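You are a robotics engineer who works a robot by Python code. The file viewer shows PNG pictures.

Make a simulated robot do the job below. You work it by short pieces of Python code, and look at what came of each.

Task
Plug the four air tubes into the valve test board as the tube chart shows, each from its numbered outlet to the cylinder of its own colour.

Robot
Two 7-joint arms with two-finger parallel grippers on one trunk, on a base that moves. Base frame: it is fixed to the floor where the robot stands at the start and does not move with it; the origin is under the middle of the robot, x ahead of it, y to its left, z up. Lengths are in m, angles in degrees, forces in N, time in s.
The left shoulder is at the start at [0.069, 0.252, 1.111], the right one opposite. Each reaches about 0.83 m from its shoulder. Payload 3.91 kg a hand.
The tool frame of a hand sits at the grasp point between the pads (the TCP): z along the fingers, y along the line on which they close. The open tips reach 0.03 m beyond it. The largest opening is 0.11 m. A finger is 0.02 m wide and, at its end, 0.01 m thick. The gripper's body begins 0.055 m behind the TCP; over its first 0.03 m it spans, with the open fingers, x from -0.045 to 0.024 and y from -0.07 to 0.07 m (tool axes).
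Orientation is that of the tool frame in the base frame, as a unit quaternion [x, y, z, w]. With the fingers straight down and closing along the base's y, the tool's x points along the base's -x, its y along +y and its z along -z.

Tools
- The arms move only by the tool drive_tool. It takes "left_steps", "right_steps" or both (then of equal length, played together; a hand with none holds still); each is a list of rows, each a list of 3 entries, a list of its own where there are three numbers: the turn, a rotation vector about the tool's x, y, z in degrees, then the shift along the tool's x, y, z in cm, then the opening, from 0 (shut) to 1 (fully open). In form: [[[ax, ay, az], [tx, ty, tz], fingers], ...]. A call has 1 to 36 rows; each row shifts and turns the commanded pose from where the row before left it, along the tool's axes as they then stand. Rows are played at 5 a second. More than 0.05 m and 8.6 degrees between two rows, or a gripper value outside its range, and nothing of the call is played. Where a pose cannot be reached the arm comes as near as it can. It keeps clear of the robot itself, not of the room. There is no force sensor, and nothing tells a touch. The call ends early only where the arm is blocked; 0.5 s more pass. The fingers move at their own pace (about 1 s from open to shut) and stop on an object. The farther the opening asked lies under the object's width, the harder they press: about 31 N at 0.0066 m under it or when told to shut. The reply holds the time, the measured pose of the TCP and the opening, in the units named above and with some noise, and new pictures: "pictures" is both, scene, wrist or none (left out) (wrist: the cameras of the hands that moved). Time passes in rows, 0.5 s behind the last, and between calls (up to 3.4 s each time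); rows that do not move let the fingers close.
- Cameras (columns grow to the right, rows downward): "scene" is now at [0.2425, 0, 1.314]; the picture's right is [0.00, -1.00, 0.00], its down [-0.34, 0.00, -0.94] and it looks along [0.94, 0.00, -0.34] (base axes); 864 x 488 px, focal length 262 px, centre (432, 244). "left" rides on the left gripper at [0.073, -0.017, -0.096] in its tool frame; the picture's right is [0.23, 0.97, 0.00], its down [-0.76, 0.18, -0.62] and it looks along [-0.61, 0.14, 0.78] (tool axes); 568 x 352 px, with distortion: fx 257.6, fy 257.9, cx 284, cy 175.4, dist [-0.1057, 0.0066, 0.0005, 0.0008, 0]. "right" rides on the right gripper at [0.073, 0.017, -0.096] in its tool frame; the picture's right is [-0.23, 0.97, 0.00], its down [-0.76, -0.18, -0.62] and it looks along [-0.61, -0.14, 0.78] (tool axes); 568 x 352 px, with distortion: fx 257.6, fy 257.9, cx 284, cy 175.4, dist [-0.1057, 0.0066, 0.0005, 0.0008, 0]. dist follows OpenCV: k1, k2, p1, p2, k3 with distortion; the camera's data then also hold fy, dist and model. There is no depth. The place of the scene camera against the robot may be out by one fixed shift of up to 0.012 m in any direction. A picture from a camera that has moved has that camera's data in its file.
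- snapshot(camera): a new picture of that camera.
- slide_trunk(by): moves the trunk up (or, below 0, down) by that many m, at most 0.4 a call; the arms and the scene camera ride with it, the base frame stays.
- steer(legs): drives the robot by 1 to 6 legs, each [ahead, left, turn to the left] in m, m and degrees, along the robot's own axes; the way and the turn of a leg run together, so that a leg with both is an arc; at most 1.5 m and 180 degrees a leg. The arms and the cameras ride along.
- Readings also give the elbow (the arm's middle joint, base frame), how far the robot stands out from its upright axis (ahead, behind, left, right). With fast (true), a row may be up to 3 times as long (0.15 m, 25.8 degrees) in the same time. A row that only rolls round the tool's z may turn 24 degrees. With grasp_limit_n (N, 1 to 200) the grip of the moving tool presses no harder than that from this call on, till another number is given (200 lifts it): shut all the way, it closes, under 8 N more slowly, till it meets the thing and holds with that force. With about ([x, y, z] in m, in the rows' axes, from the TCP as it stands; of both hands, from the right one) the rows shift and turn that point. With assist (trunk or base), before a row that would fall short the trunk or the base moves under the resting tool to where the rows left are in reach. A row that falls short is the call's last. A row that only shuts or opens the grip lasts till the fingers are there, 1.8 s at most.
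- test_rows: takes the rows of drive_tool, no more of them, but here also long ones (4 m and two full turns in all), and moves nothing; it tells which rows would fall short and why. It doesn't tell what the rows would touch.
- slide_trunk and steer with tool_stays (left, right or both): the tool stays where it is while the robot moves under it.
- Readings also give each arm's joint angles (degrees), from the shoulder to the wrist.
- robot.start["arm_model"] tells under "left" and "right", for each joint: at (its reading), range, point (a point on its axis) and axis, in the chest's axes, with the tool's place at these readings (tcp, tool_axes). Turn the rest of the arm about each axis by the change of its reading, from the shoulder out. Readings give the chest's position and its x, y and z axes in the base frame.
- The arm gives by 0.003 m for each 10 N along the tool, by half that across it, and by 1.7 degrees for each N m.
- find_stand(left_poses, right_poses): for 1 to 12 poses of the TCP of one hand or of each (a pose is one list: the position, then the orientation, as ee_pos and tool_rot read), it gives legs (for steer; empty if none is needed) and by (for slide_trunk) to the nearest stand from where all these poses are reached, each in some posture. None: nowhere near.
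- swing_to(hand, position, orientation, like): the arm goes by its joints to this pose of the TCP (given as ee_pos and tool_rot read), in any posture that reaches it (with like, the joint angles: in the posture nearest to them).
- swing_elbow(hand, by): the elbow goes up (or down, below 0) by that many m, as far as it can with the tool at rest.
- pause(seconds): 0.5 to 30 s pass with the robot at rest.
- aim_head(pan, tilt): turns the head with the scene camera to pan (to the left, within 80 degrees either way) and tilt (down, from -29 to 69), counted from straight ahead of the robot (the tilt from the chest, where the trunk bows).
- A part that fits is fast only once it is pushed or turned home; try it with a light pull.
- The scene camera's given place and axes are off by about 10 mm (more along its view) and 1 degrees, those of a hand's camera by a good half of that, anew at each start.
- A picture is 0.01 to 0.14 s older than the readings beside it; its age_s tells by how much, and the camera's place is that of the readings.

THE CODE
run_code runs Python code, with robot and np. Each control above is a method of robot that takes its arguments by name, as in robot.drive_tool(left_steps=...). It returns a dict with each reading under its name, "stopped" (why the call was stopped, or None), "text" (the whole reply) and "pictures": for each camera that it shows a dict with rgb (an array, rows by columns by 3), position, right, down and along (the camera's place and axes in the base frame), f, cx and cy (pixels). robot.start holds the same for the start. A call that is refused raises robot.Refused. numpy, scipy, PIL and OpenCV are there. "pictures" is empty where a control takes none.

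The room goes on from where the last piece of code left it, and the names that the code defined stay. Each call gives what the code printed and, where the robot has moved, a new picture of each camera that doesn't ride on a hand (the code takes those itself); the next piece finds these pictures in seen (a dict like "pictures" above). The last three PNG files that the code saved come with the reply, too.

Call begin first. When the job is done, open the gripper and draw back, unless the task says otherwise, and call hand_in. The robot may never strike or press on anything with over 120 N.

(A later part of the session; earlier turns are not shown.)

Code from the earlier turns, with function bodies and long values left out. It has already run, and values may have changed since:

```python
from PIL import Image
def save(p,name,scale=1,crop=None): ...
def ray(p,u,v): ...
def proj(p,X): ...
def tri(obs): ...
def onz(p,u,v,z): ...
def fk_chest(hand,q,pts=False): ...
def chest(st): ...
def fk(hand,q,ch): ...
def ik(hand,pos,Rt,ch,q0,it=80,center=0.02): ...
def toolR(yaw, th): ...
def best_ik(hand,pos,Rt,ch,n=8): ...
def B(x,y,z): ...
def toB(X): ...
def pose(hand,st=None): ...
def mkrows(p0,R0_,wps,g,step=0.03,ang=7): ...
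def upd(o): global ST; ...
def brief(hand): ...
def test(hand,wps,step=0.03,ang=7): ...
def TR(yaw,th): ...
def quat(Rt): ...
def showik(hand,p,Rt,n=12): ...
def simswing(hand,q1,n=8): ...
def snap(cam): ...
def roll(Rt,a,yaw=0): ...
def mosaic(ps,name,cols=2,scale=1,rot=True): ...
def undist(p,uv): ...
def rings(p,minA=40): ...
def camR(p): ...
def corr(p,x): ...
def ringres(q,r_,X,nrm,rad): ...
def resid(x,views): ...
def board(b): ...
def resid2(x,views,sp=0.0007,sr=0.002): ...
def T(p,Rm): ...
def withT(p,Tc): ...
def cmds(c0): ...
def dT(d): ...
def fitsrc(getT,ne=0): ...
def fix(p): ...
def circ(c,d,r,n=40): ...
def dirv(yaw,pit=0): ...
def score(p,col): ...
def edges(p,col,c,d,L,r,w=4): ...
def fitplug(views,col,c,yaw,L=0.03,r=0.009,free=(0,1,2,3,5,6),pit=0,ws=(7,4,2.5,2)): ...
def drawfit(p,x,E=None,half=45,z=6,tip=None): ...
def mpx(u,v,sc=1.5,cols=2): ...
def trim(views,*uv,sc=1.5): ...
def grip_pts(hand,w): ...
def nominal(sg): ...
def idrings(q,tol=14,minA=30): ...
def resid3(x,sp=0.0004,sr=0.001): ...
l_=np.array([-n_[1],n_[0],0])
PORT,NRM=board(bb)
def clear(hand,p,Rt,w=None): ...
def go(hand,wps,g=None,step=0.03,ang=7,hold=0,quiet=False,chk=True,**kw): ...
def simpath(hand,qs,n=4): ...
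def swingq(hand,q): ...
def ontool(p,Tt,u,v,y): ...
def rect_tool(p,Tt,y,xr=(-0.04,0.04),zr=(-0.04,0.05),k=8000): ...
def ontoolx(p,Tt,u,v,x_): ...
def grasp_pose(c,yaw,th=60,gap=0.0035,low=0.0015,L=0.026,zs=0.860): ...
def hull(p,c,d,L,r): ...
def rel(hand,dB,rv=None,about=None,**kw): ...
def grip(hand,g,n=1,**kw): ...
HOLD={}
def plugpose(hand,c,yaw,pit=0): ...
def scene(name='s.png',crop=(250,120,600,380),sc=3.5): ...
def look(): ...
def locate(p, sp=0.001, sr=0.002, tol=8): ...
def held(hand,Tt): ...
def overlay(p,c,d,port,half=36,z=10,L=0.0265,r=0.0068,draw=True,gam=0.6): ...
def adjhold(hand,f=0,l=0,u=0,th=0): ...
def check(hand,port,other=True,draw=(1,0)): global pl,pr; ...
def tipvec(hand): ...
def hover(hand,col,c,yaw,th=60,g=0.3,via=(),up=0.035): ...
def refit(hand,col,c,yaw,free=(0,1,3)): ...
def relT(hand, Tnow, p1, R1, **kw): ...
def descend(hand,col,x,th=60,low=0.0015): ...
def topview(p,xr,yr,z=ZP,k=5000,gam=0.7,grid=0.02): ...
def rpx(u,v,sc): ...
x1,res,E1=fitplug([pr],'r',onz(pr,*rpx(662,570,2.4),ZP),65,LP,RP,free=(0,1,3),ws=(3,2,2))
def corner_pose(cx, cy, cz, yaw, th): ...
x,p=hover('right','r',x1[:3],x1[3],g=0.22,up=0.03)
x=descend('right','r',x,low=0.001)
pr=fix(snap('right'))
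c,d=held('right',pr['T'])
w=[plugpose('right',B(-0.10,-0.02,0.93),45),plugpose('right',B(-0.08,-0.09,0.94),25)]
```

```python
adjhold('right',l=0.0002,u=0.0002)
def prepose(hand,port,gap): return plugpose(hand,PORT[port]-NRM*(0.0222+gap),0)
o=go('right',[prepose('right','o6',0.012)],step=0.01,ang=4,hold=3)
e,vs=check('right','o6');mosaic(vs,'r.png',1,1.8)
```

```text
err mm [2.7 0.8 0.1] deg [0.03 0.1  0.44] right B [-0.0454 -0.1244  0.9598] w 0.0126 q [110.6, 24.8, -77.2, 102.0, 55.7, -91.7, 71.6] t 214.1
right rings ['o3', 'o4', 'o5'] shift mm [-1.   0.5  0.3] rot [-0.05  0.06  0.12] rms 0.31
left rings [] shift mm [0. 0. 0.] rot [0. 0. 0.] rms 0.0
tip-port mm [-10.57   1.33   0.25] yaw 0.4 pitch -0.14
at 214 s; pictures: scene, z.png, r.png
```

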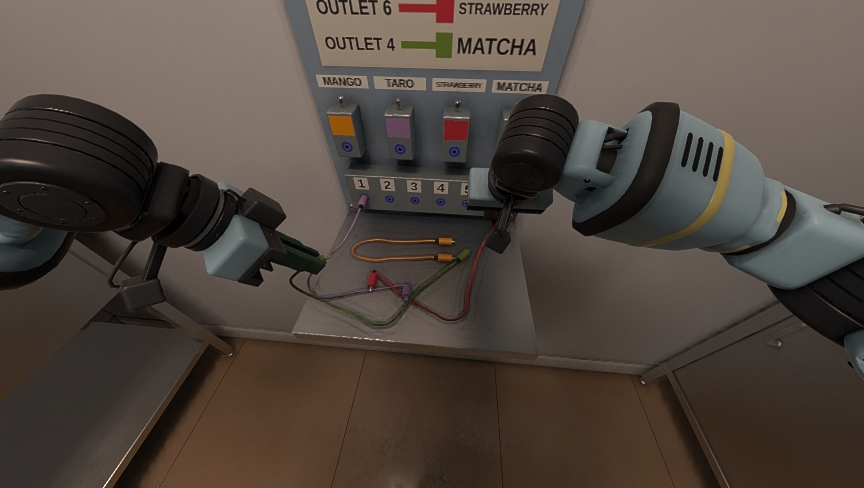

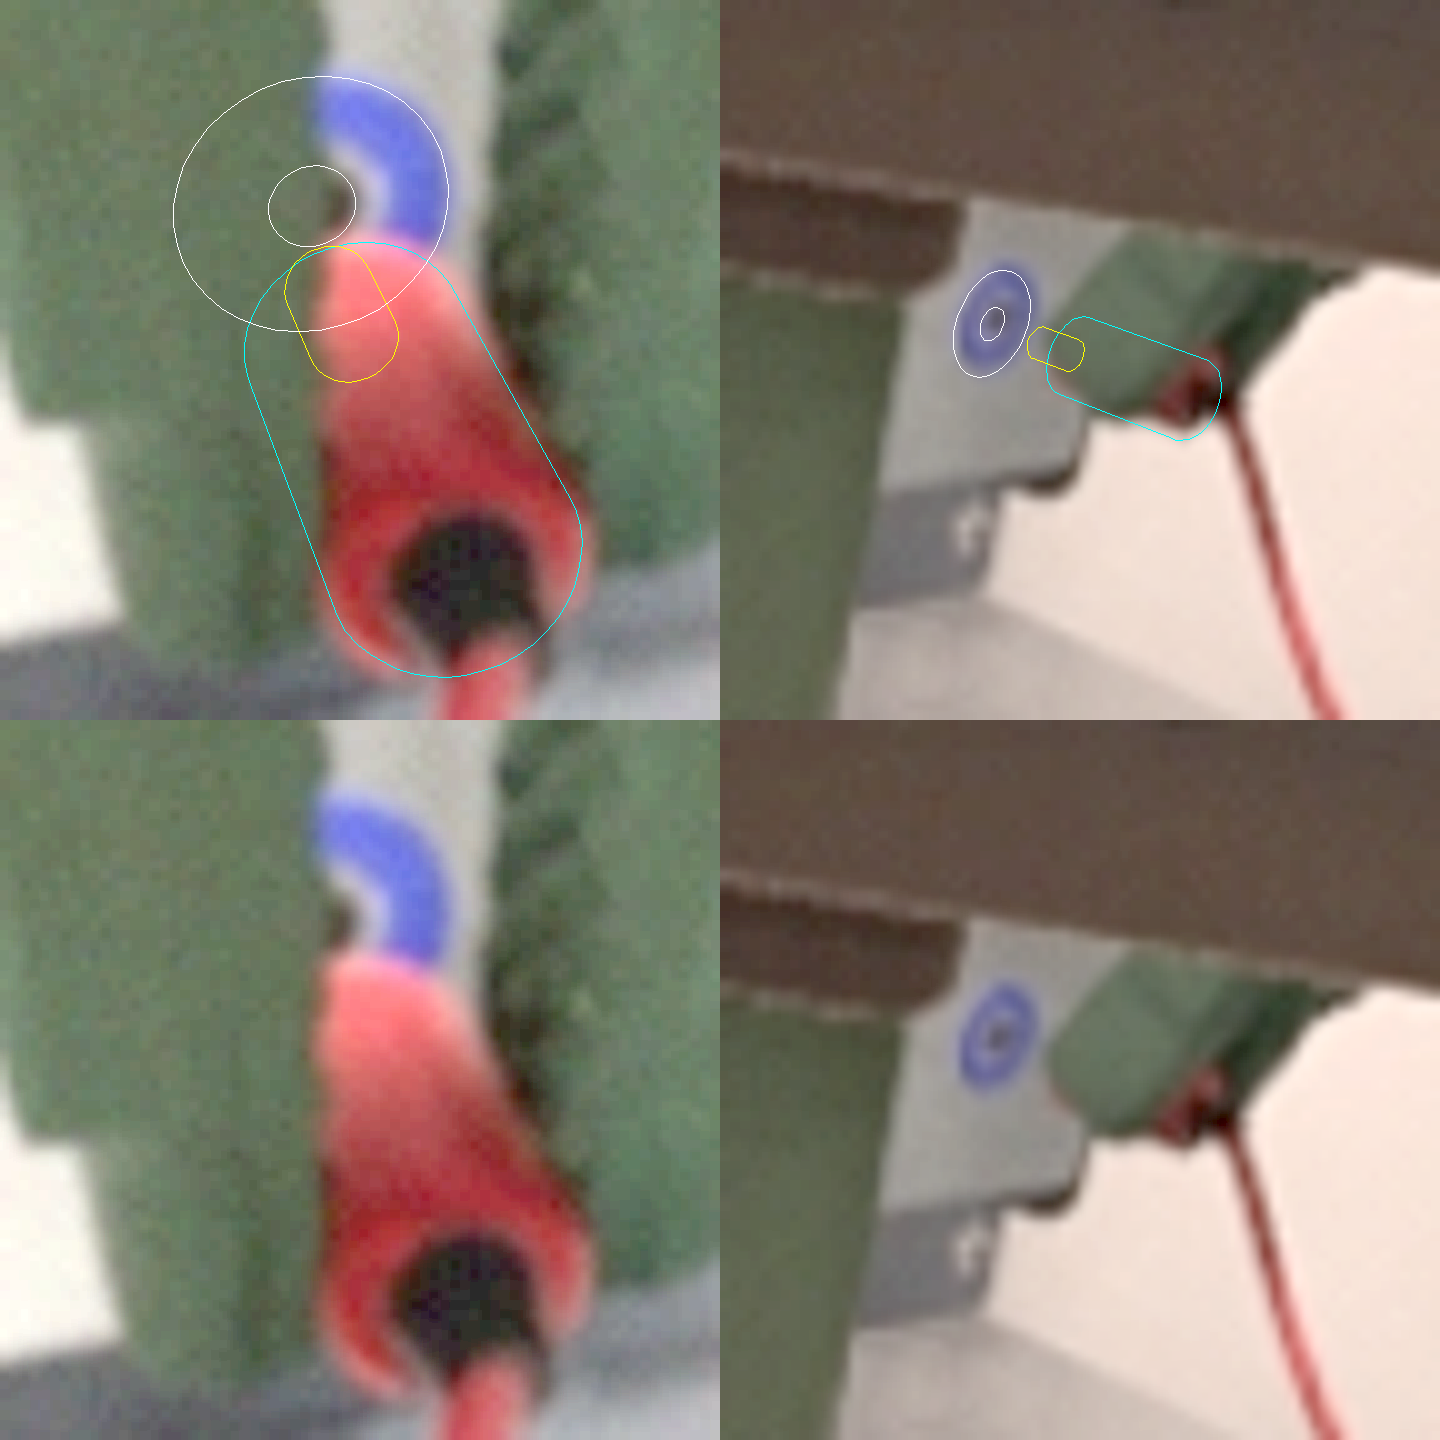

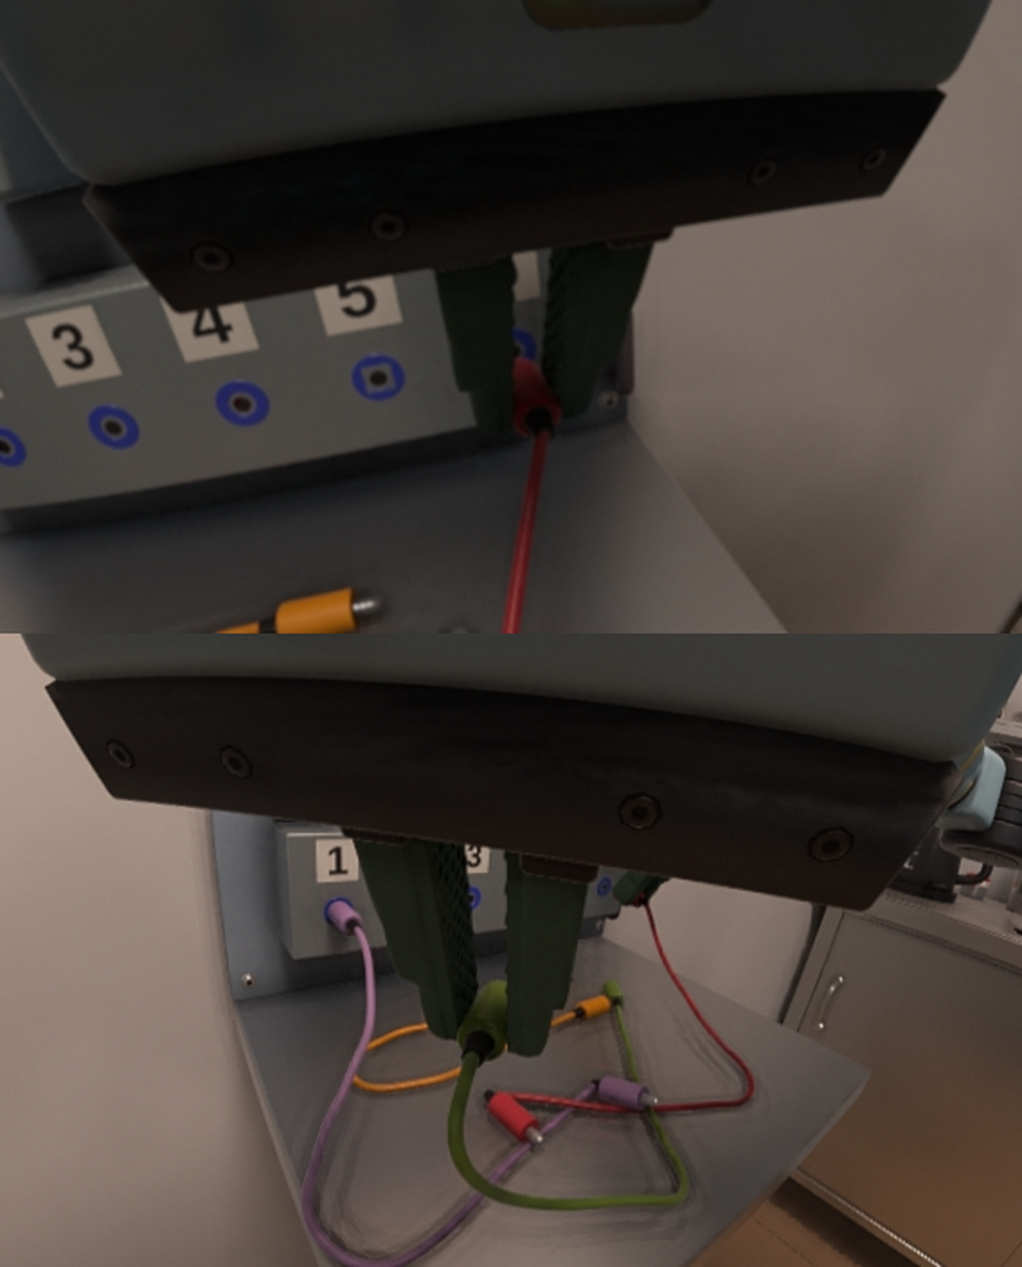

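```python
import io,contextlib
def est(hand,port):
    with contextlib.redirect_stdout(io.StringIO()) as f: a=locate(fix(snap(hand)))
    c,d=held(hand,a['T']);tip=c+d*0.0222;e=toB(tip)-toB(PORT[port]);yaw=np.degrees(d@l_);pit=np.degrees(d[2])
    print('  tip mm',np.round(1000*e,2),'yaw %.2f pitch %.2f'%(yaw,pit),f.getvalue().split('rings')[1].split('shift')[0],f.getvalue().split('rms')[1].strip())
    return e,yaw,pit,a
def align(hand,port,gap=0.002,tol=0.0004):
    for i in range(6):
        e,yaw,pit,a=est(hand,port)
        if abs(e[0]+gap)<0.001 and max(abs(e[1]),abs(e[2]))<tol and max(abs(yaw),abs(pit))<0.6: return True
        dx=-e[0]-gap
        if dx>0.005: dx-=0.002
        rel(hand,[dx,-e[1],-e[2]],rv=[0,pit if abs(pit)>0.3 else 0,-yaw if abs(yaw)>0.3 else 0],about=HOLD[hand]['c']+(tipvec(hand)-HOLD[hand]['c'])*1.68,step=0.004,hold=3,quiet=True)
    return False
def push(hand,port,steps):
    for st_,pc in steps:
        rel(hand,[st_,0,0],rv=[0,-pc,0],about=tipvec(hand),step=0.002,hold=2,quiet=True);print('push',st_,end='');e,yaw,pit,a=est(hand,port)
    return e
adjhold('right',u=0.0002)
print(align('right','o6'));e,vs=check('right','o6',draw=(1,))
```

```text
tip mm [-10.58   1.33   0.44] yaw 0.39 pitch -0.15  ['o3', 'o4', 'o5']  0.3
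  tip mm [-3.56 -0.23 -0.13] yaw -0.05 pitch -0.14  ['o3', 'o4', 'o5']  0.3
  tip mm [-1.97 -0.42 -0.17] yaw -0.08 pitch -0.18  ['o3', 'o4', 'o5']  0.32
  tip mm [-2.01 -0.38 -0.18] yaw -0.07 pitch -0.19  ['o3', 'o4', 'o5']  0.32
True
right rings ['o3', 'o4', 'o5'] shift mm [0.6 0.5 0.6] rot [0.01 0.06 0.14] rms 0.33
left rings [] shift mm [0. 0. 0.] rot [0. 0. 0.] rms 0.0
tip-port mm [-2.05 -0.39 -0.18] yaw -0.08 pitch -0.19
at 217 s; pictures: scene, z.png
```

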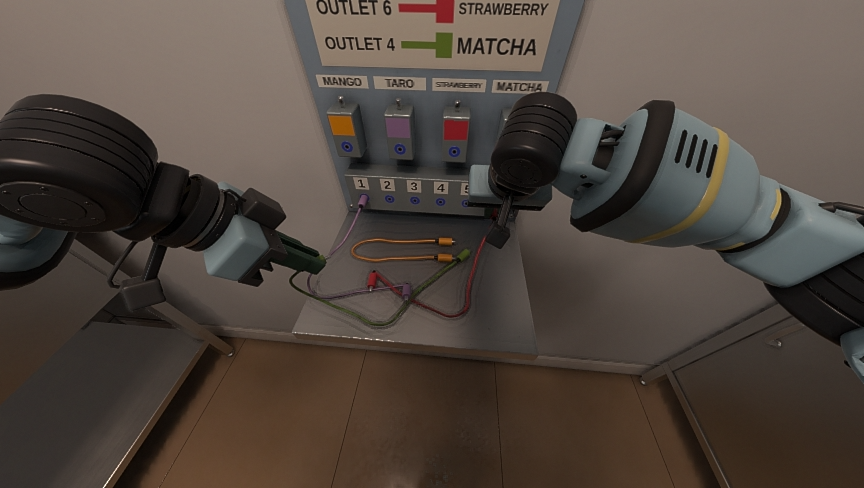

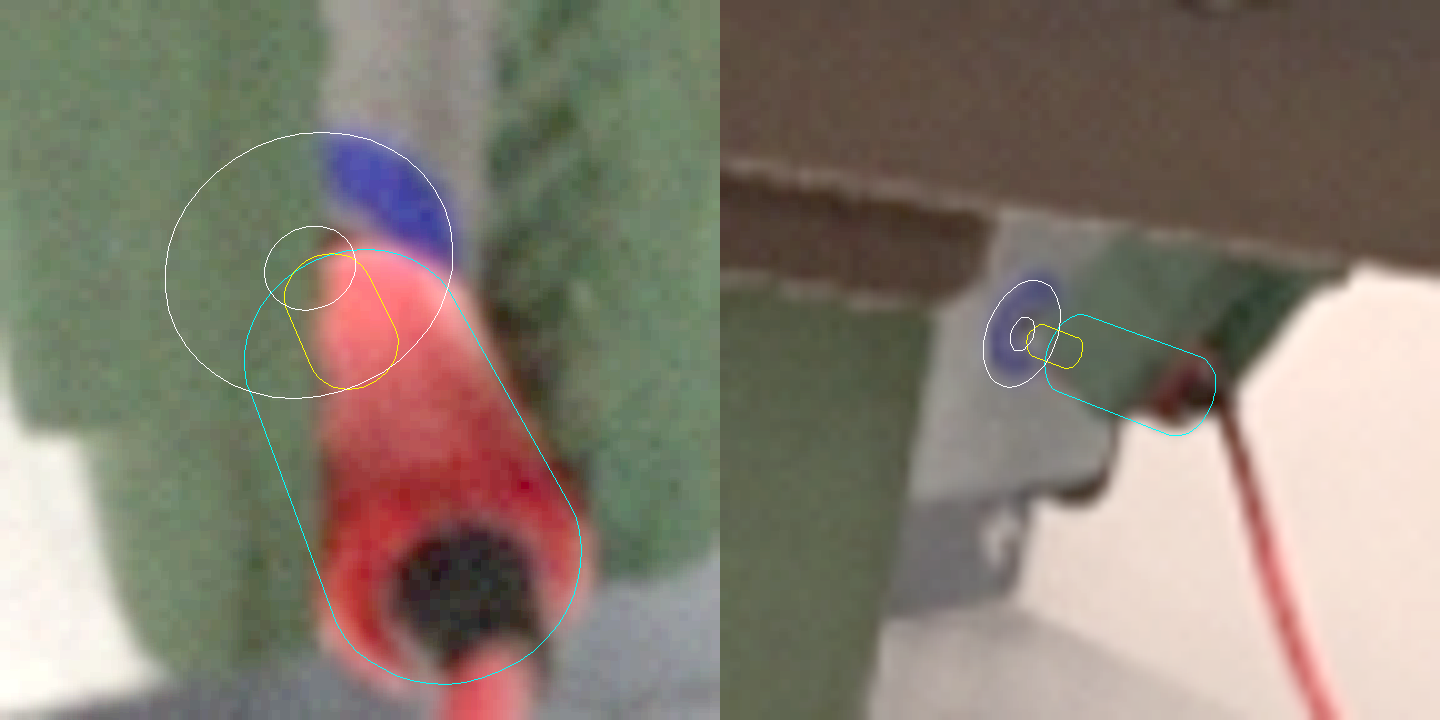

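```python
e=push('right','o6',[(0.004,0),(0.003,0),(0.003,0.3)])
if e[0]>0.0025: e=push('right','o6',[(0.003,0.4),(0.003,0.3)])
e,vs=check('right','o6')
```

```text
push 0.004  tip mm [ 0.45 -0.01  0.74] yaw 0.08 pitch -0.25  ['o3', 'o4', 'o5']  0.3
push 0.003  tip mm [ 1.74 -0.03  0.91] yaw 0.03 pitch -0.41  ['o3', 'o4', 'o5']  0.33
push 0.003  tip mm [ 3.45 -0.04  0.84] yaw -0.23 pitch -0.32  ['o3', 'o4', 'o5']  0.33
push 0.003  tip mm [ 6.49 -0.    0.88] yaw -0.13 pitch 0.27  ['o3', 'o4', 'o5']  0.33
push 0.003  tip mm [ 8.42 -0.06  0.91] yaw -0.23 pitch 0.13  ['o3', 'o4', 'o5']  0.35
right rings ['o3', 'o4', 'o5'] shift mm [ 0.2 -0.8 -0.6] rot [0.04 0.11 0.1 ] rms 0.35
left rings [] shift mm [0. 0. 0.] rot [0. 0. 0.] rms 0.0
tip-port mm [ 8.42 -0.05  0.9 ] yaw -0.23 pitch 0.13
at 222 s; pictures: scene, z.png
```

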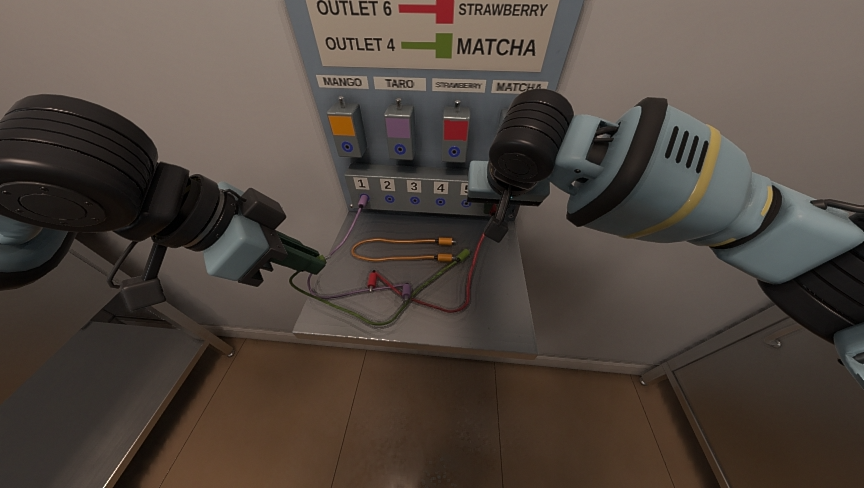

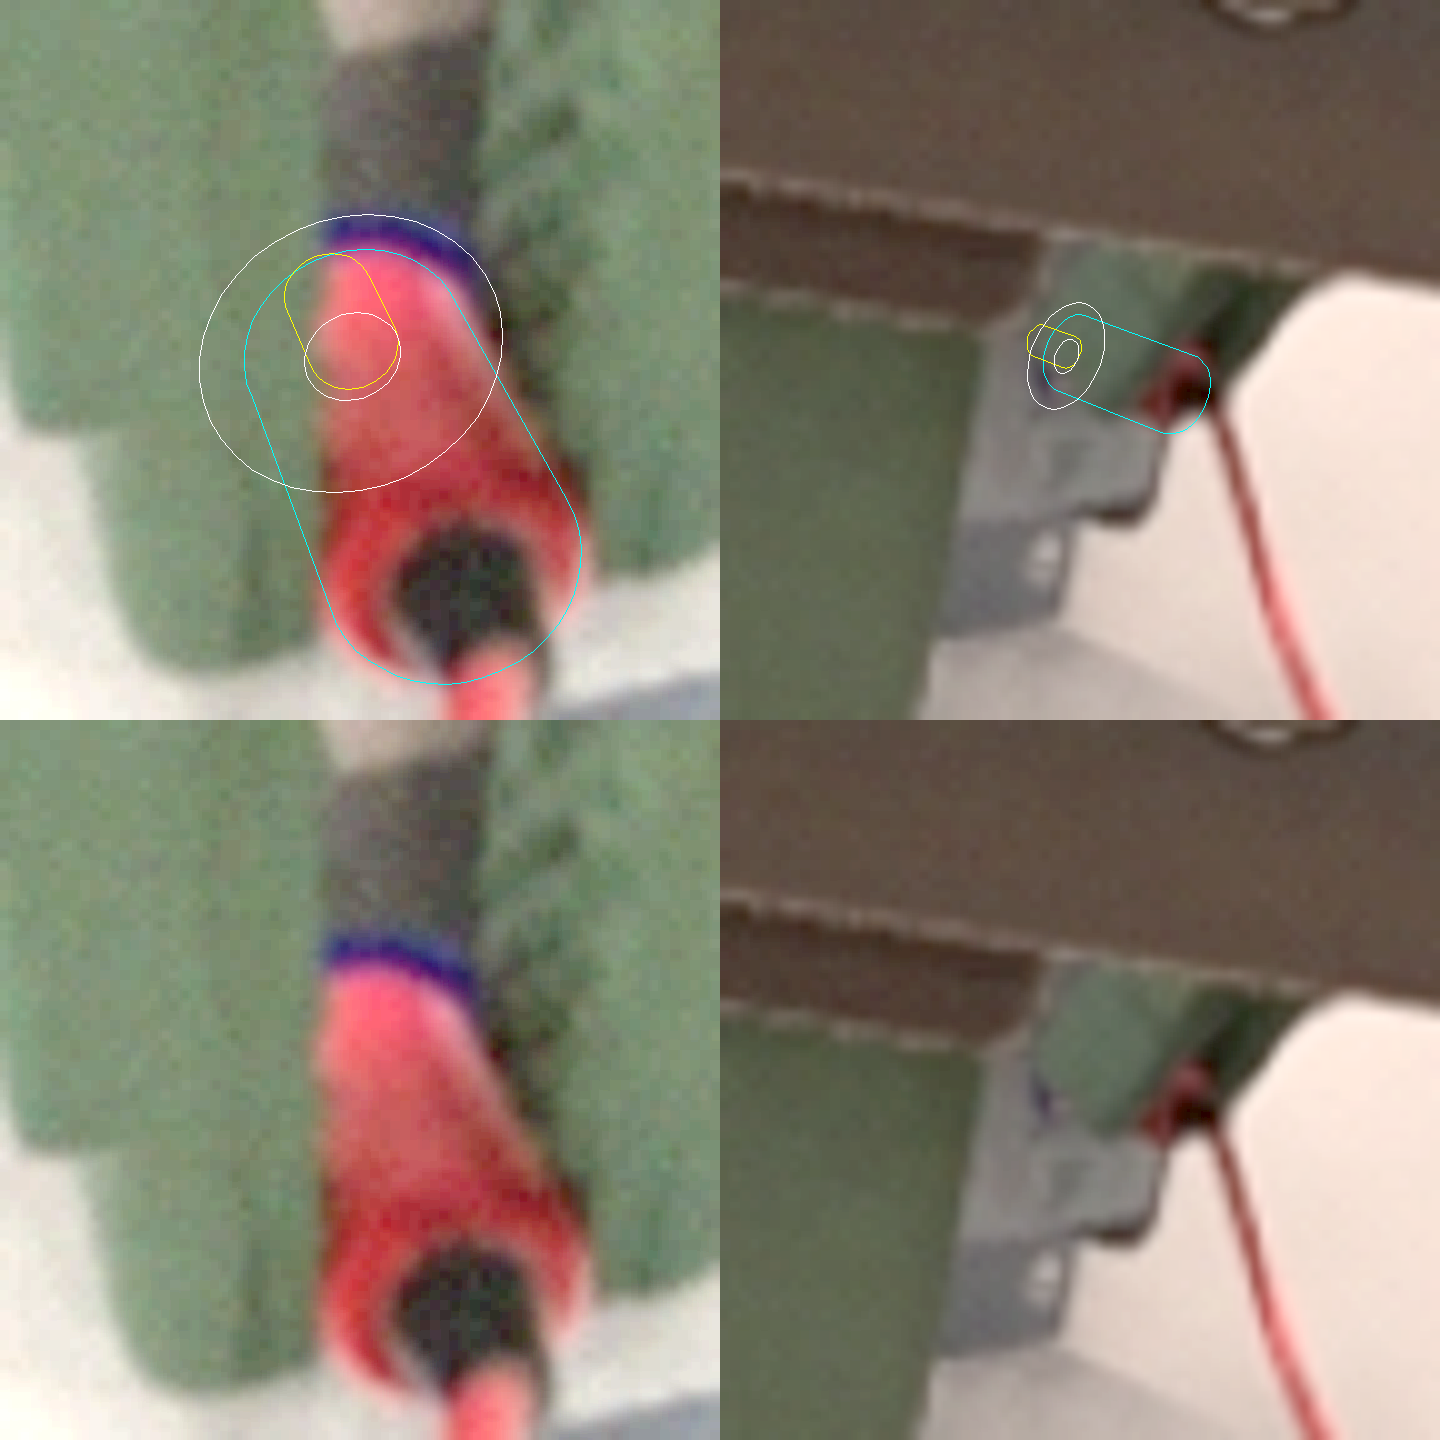

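```python
e=push('right','o6',[(0.002,0),(0.001,0)])
e=push('right','o6',[(-0.0085,-1.0),(-0.003,0)])
```

```text
push 0.002  tip mm [ 8.54 -0.03  0.82] yaw -0.04 pitch -0.14  ['o3', 'o4', 'o5']  0.34
push 0.001  tip mm [ 8.49 -0.05  0.86] yaw -0.03 pitch -0.25  ['o3', 'o4', 'o5']  0.34
push -0.0085  tip mm [ 8.45 -0.08  0.85] yaw -0.24 pitch 0.20  ['o3', 'o4', 'o5']  0.34
push -0.003  tip mm [ 8.24 -0.1   0.94] yaw -0.22 pitch 0.59  ['o3', 'o4', 'o5']  0.36
at 226 s; pictures: scene
```

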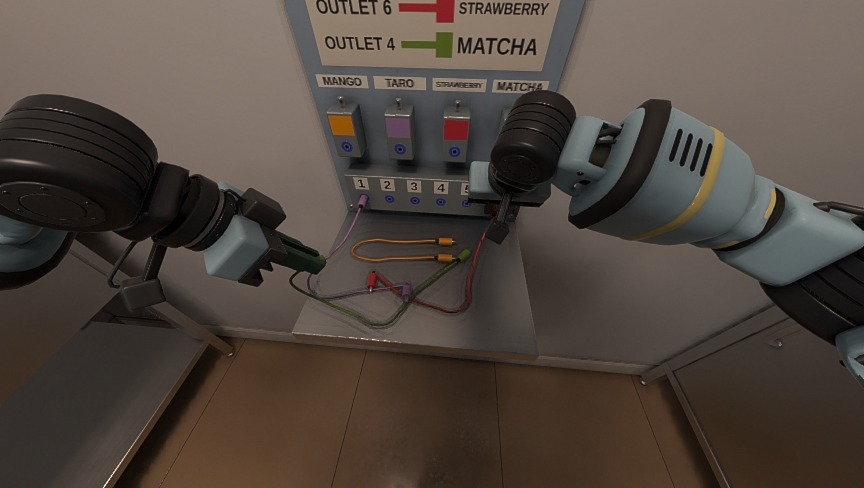

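```python
def release(hand,port,other=True):
    push(hand,port,[(0.007,0.3),(-0.004,-0.3)])
    grip(hand,0.27,2);rel(hand,[-0.018,0,0.035],step=0.01,hold=2)
    oh='right' if hand=='left' else 'left';vs=[locate(fix(snap(hand)))]+([locate(fix(snap(oh)))] if other else [])
    c=PORT[port]-NRM*0.01325
    Image.fromarray(np.vstack([np.hstack([overlay(q,c,NRM,port,draw=dr,z=8) for q in vs]) for dr in (1,0)])).save('z.png');return vs
vs=release('right','o6')
```

```text
push 0.007  tip mm [ 8.43 -0.05  0.81] yaw -0.16 pitch -0.60  ['o3', 'o4', 'o5']  0.33
push -0.004  tip mm [ 8.48 -0.08  0.8 ] yaw -0.09 pitch 0.03  ['o3', 'o4', 'o5']  0.36
right B [-0.0283 -0.1244  0.9591] w 0.0293 q [111.1, 24.0, -77.6, 97.7, 55.6, -89.6, 69.5] t 228.5
 err mm [ 1.  -0.2 -0.7] deg [-0.03 -0.01  0.11] right B [-0.0453 -0.1247  0.9934] w 0.0293 q [113.6, 24.4, -75.0, 101.4, 58.5, -94.3, 71.0] t 229.8
right rings ['o2', 'o3', 'o4', 'o5'] shift mm [-1.  -0.3  0.7] rot [0.   0.03 0.11] rms 0.28
left rings [] shift mm [0. 0. 0.] rot [0. 0. 0.] rms 0.0
at 230 s; pictures: scene, z.png
```

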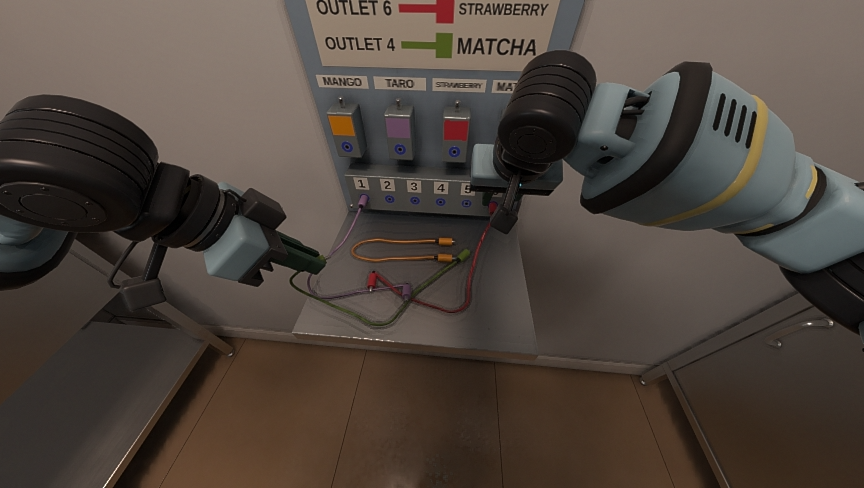

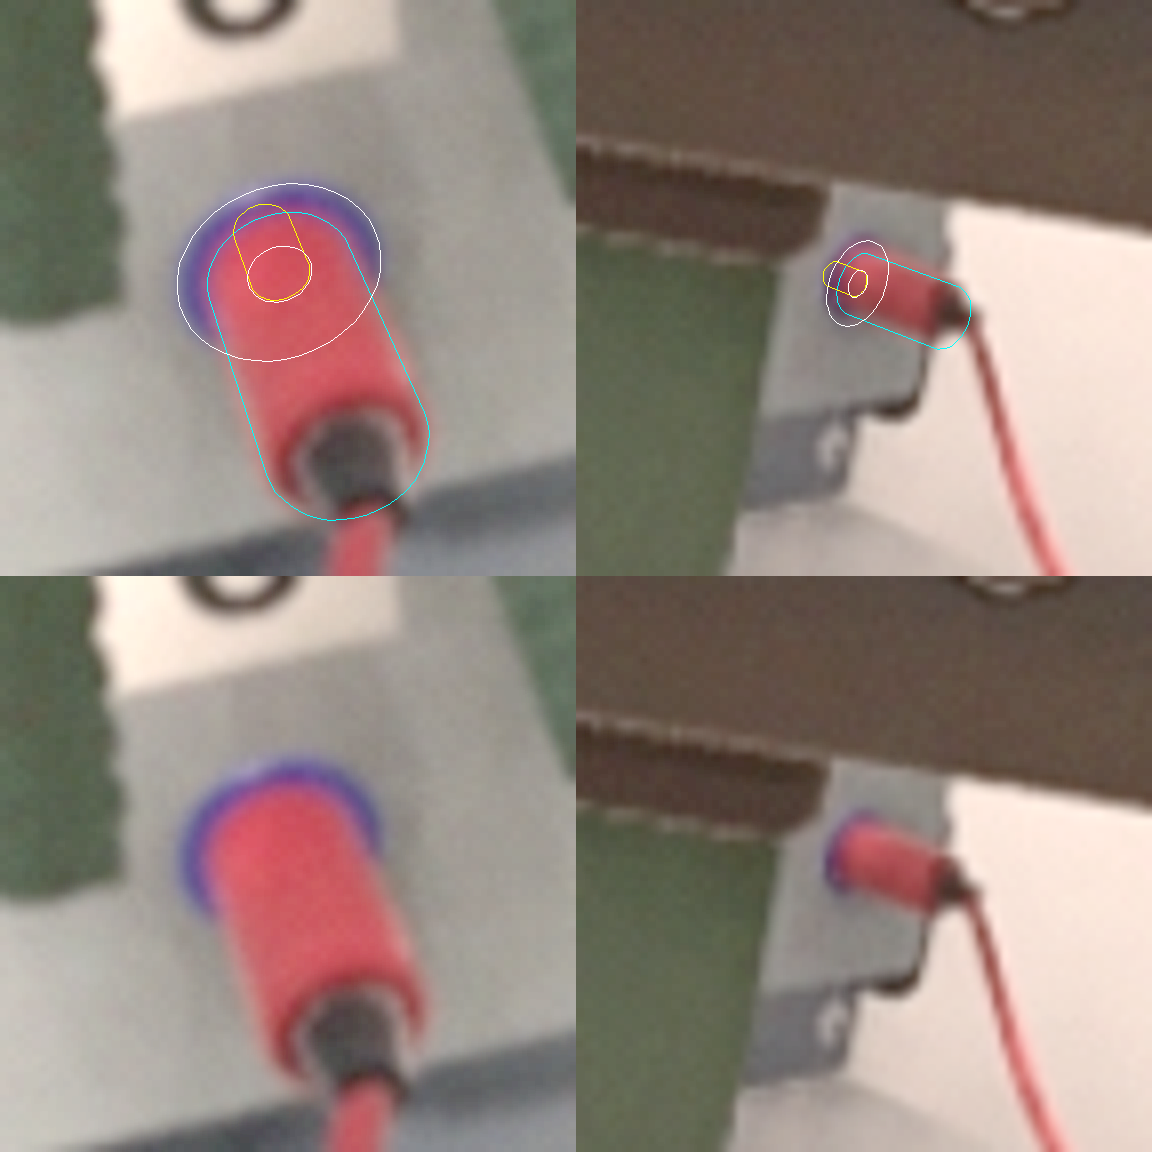

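```python
o=go('right',[(B(-0.09,-0.18,1.05),TR(20,58)),(B(-0.105,-0.275,1.06),TR(62,50))],g=1.0)
w=[plugpose('left',B(-0.17,0.08,1.03),-45),plugpose('left',B(-0.13,-0.04,1.05),-30),plugpose('left',B(-0.075,-0.12,1.045),-10),prepose('left','c4',0.014)]
print([clear('left',*a) for a in w])
o=go('left',w,step=0.012,ang=4,hold=3)
e,vs=check('left','c4');mosaic(vs,'r.png',1,1.8)
```

```text
err mm [0.5 0.6 0.5] deg [ 0.05 -0.04 -0.06] right B [-0.1045 -0.2744  1.0605] w 0.1102 q [104.8, 59.8, -54.7, 110.1, 100.5, -75.0, -13.4] t 232.5
[(121, 163), (95, 183), (62, 178), (24, 173)]
 err mm [-1.3 -3.1  0.5] deg [-0.09 -0.12 -0.33] left B [-0.0494 -0.1385  1.0648] w 0.0125 q [130.8, -4.0, -83.1, 73.1, 70.0, -92.2, 75.9] t 239.6
left rings ['o4', 'o3', 'o2', 'c3', 'c2'] shift mm [-0.3 -0.1 -0.5] rot [0.03 0.19 0.04] rms 0.29
right rings ['c4'] shift mm [-0.9  0.1 -0.6] rot [-0.02  0.02 -0.01] rms 0.17
tip-port mm [-15.21  -3.     0.34] yaw -0.36 pitch -0.07
at 240 s; pictures: scene, z.png, r.png
```

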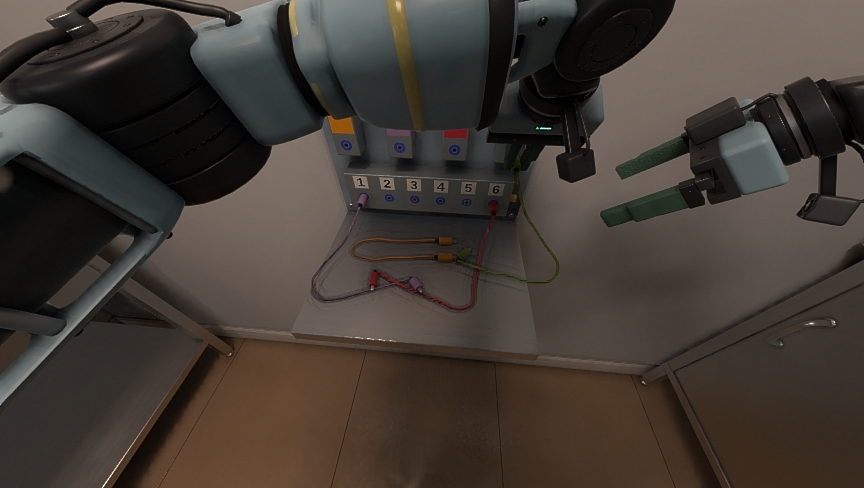

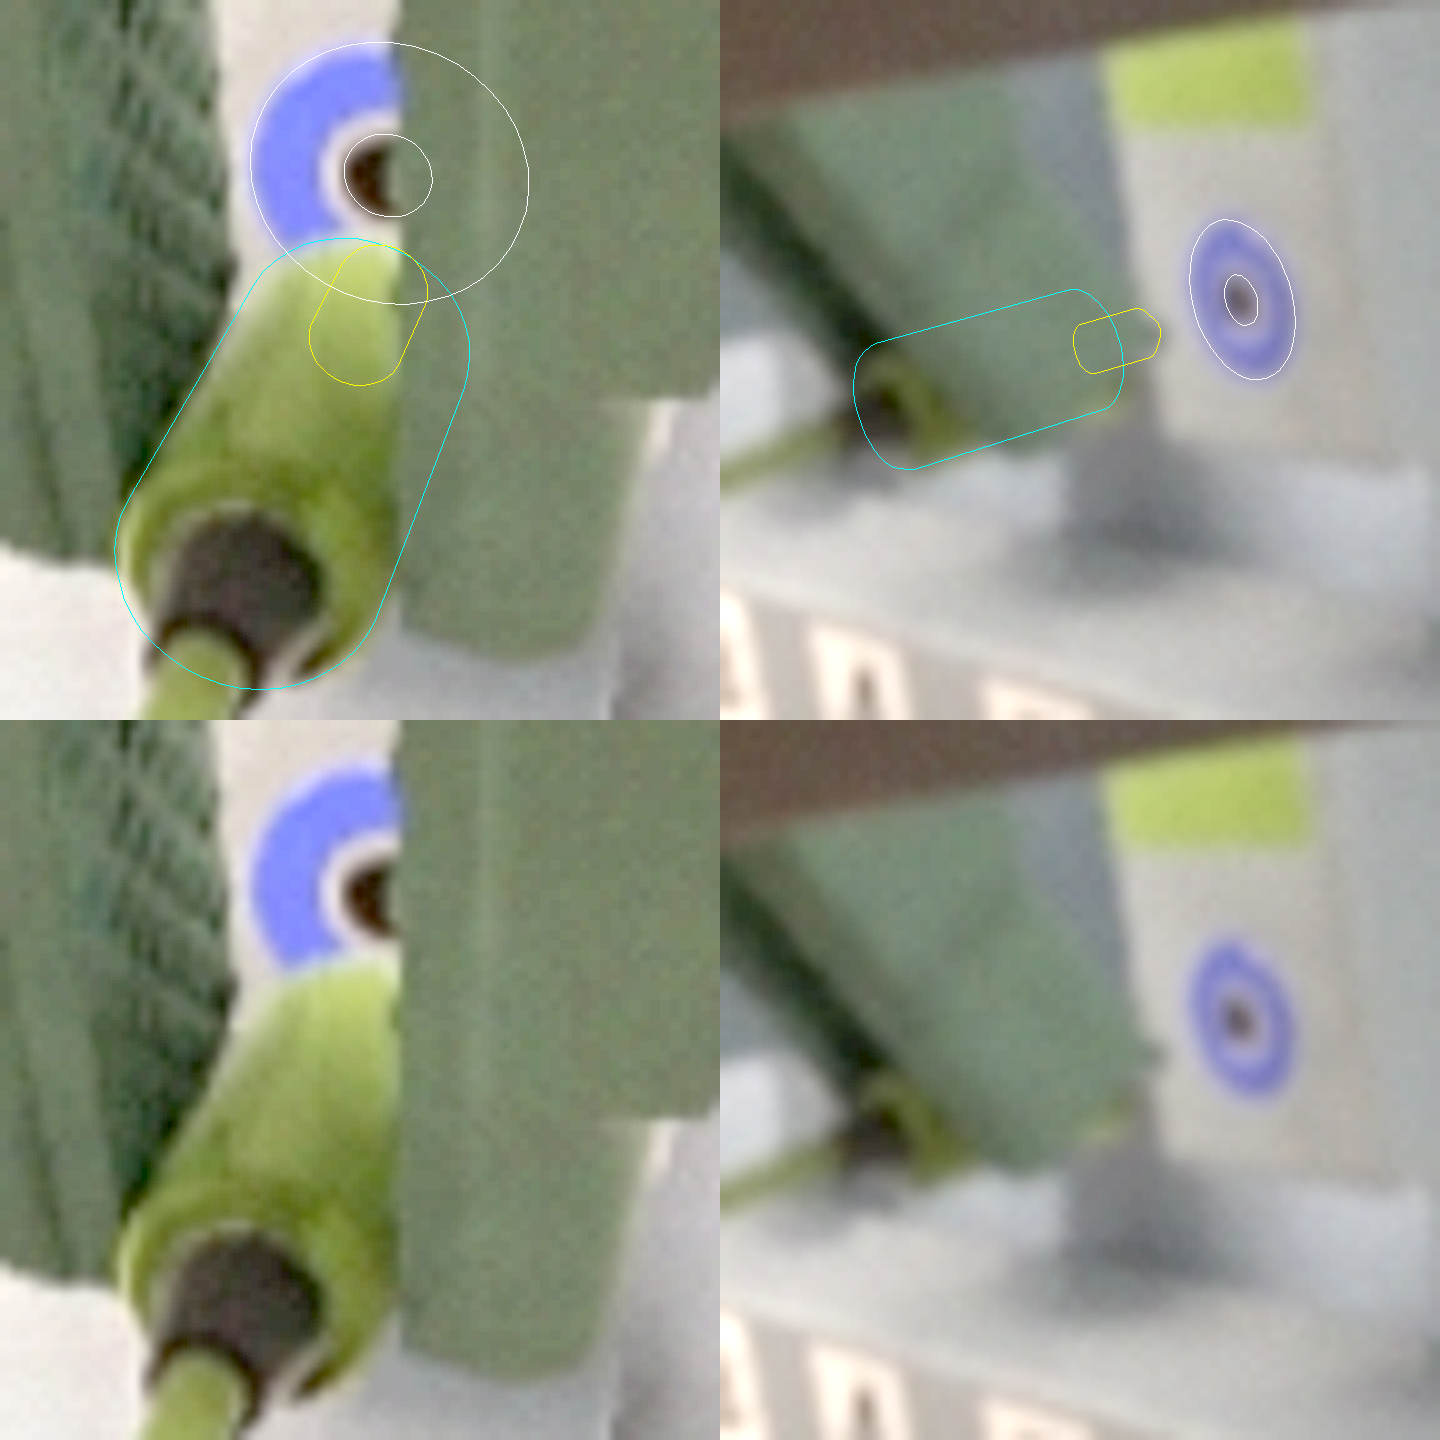

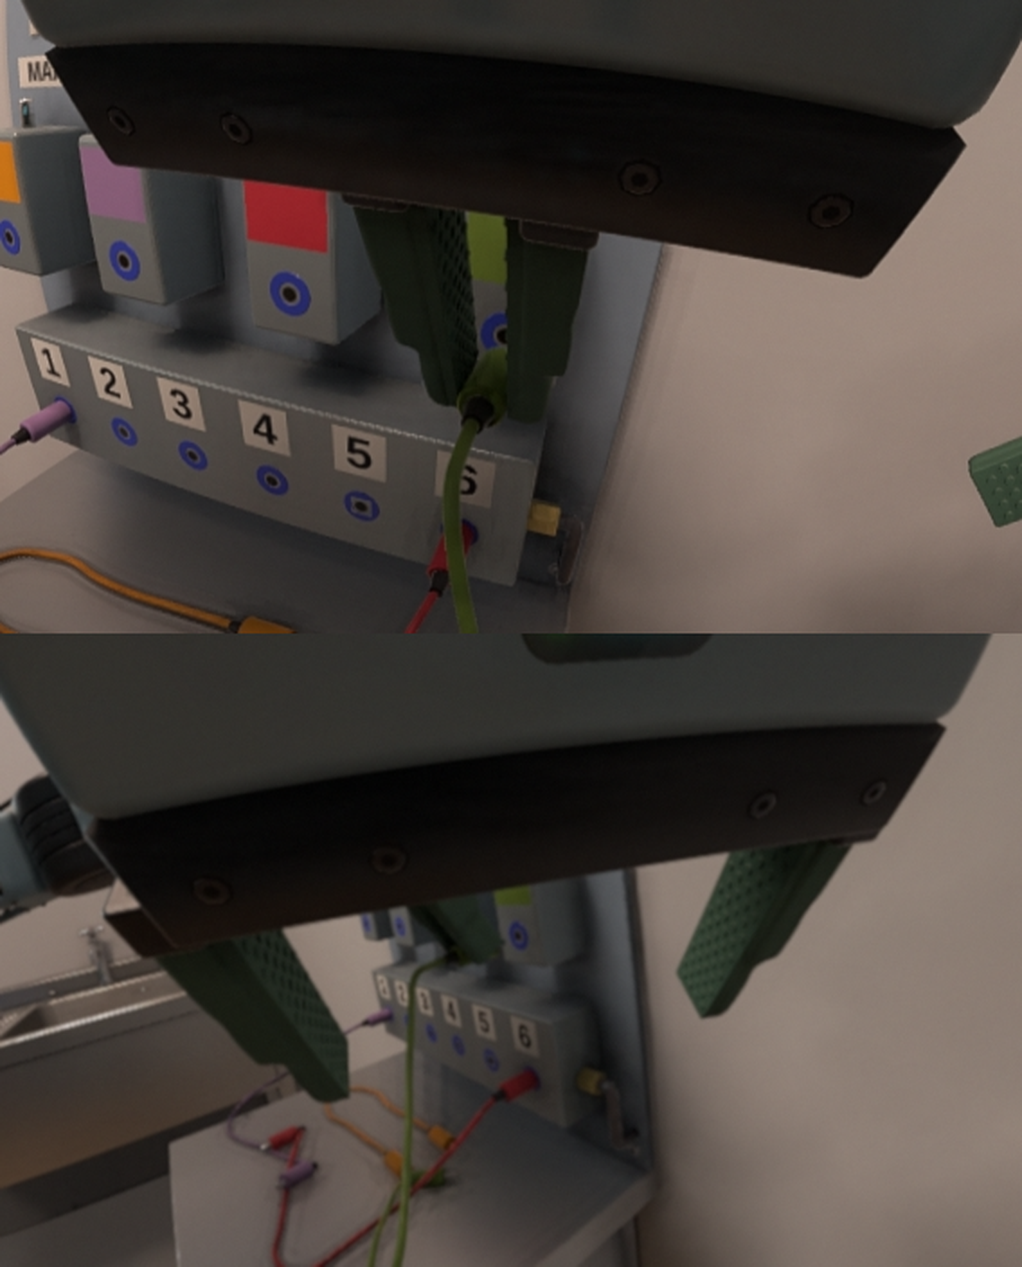

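```python
adjhold('left',f=0.0015,u=-0.0009,l=-0.0002)
print(align('left','c4'));e,vs=check('left','c4')
```

```text
tip mm [-13.87  -3.18  -0.7 ] yaw -0.39 pitch -0.09  ['o4', 'o3', 'o2', 'c3', 'c2']  0.28
  tip mm [-3.91  0.1   0.29] yaw 0.08 pitch -0.16  ['o4', 'o3', 'o2', 'c3', 'c2']  0.28
  tip mm [-2.    0.19  0.2 ] yaw 0.06 pitch -0.15  ['o4', 'o3', 'o2', 'c3', 'c2']  0.28
True
left rings ['o4', 'o3', 'o2', 'c3', 'c2'] shift mm [ 0.5 -1.1 -0.1] rot [0.03 0.16 0.11] rms 0.27
right rings [] shift mm [0. 0. 0.] rot [0. 0. 0.] rms 0.0
tip-port mm [-2.01  0.19  0.2 ] yaw 0.05 pitch -0.15
at 243 s; pictures: scene, z.png
```

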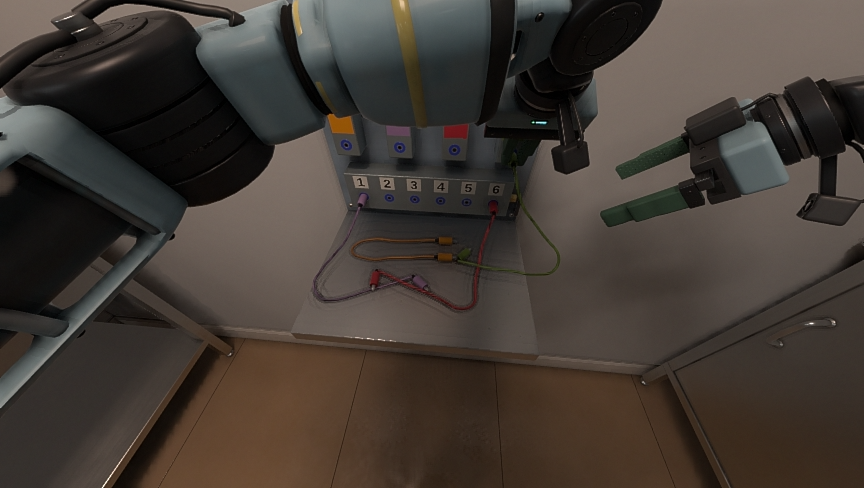

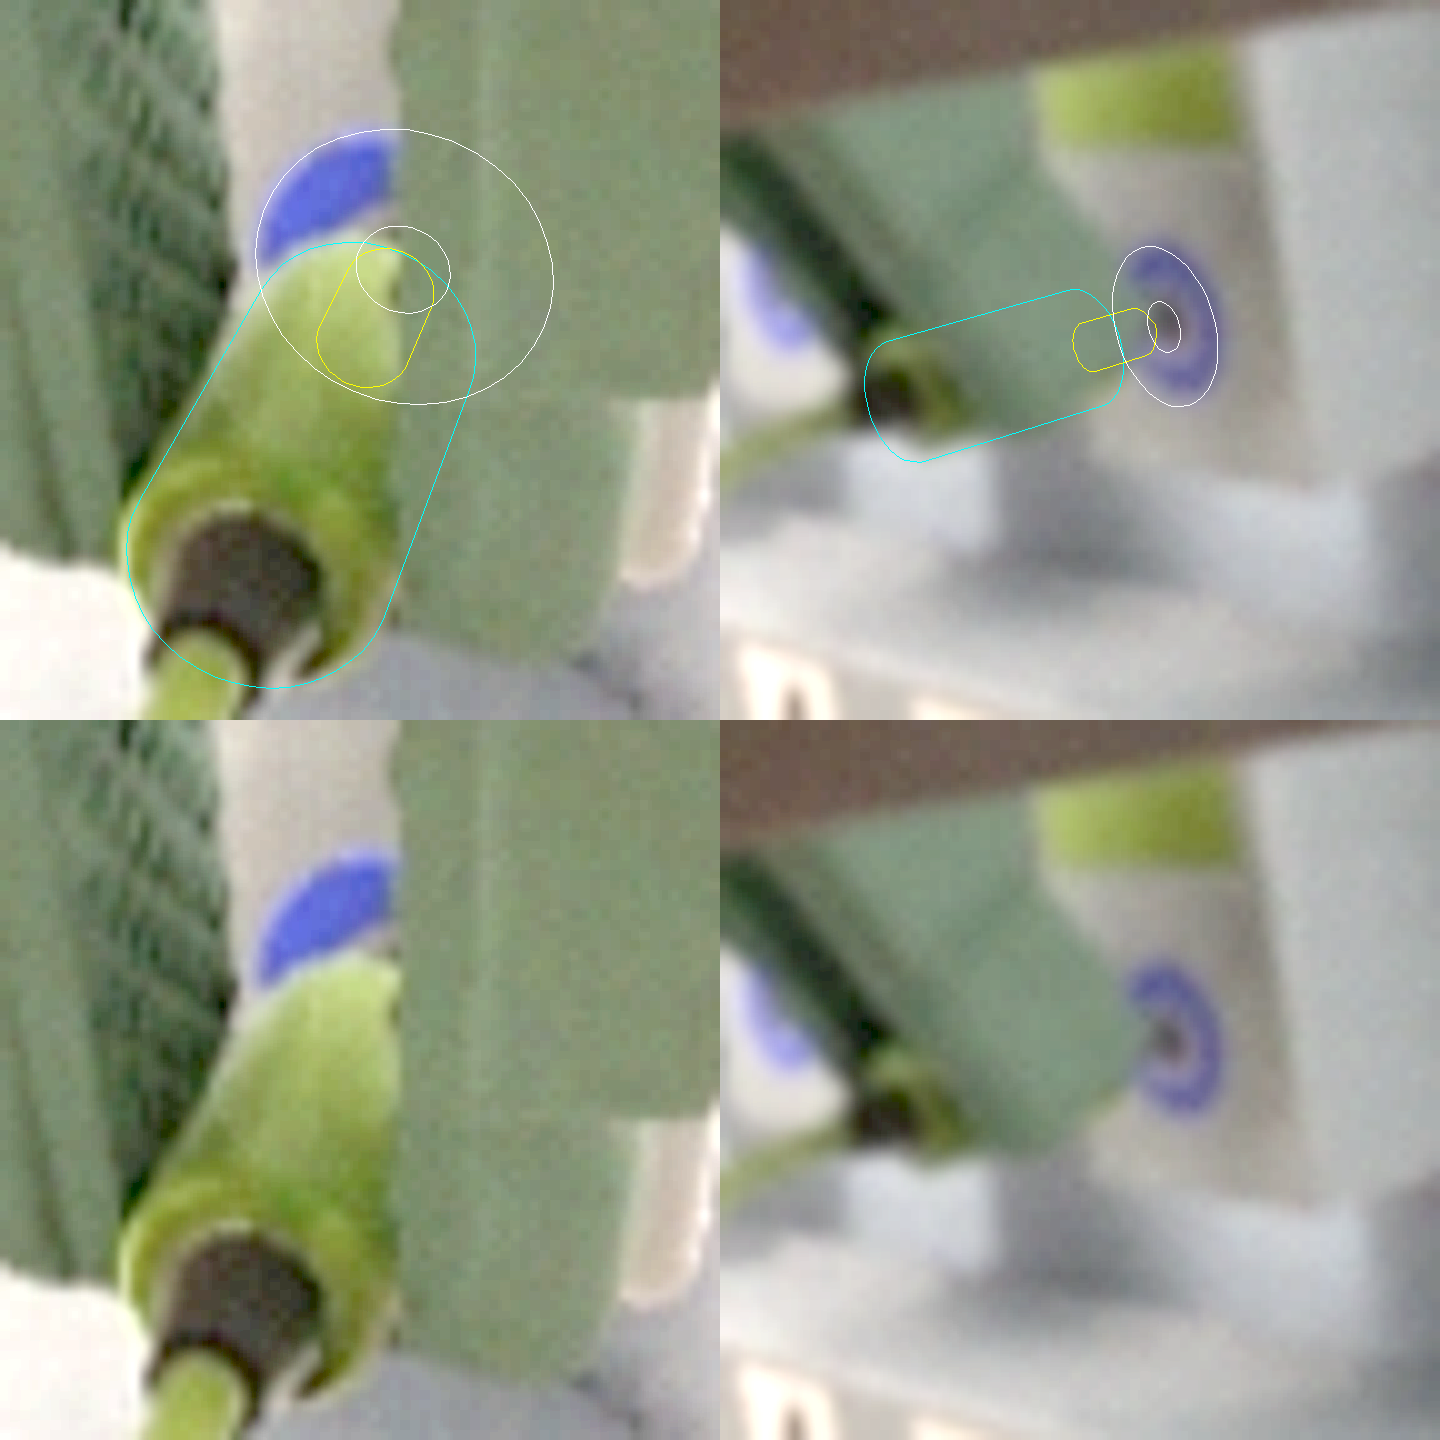

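```python
adjhold('left',l=0.0002)
o=rel('left',[0,-0.0003,0],quiet=True)
e=push('left','c4',[(0.004,0),(0.003,0),(0.003,0.3)])
if e[0]>0.0025: e=push('left','c4',[(0.003,0.4),(0.003,0.3),(0.003,0)])
e,vs=check('left','c4')
```

```text
push 0.004  tip mm [ 0.98  0.15 -0.27] yaw 0.03 pitch -0.28  ['o4', 'o3', 'o2', 'c3', 'c2']  0.31
push 0.003  tip mm [ 3.07  0.13 -0.28] yaw 0.07 pitch -0.46  ['o4', 'o3', 'o2', 'c3', 'c2']  0.31
push 0.003  tip mm [ 4.11  0.13 -0.29] yaw -0.11 pitch -0.48  ['o4', 'o3', 'o2', 'c3', 'c2']  0.33
push 0.003  tip mm [ 5.21  0.19 -0.26] yaw -0.34 pitch -0.26  ['o4', 'o3', 'o2', 'c3', 'c2']  0.3
push 0.003  tip mm [ 9.25  0.09 -0.29] yaw -0.17 pitch 0.06  ['o4', 'o3', 'o2', 'c3', 'c2']  0.35
push 0.003  tip mm [ 9.37  0.03 -0.27] yaw -0.18 pitch -0.12  ['o4', 'o3', 'o2', 'c3', 'c2']  0.35
left rings ['o4', 'o3', 'o2', 'c3', 'c2'] shift mm [ 1.1 -0.3 -0.2] rot [0.12 0.13 0.15] rms 0.34
right rings [] shift mm [0. 0. 0.] rot [0. 0. 0.] rms 0.0
tip-port mm [ 9.41  0.09 -0.27] yaw -0.19 pitch -0.15
at 249 s; pictures: scene, z.png
```

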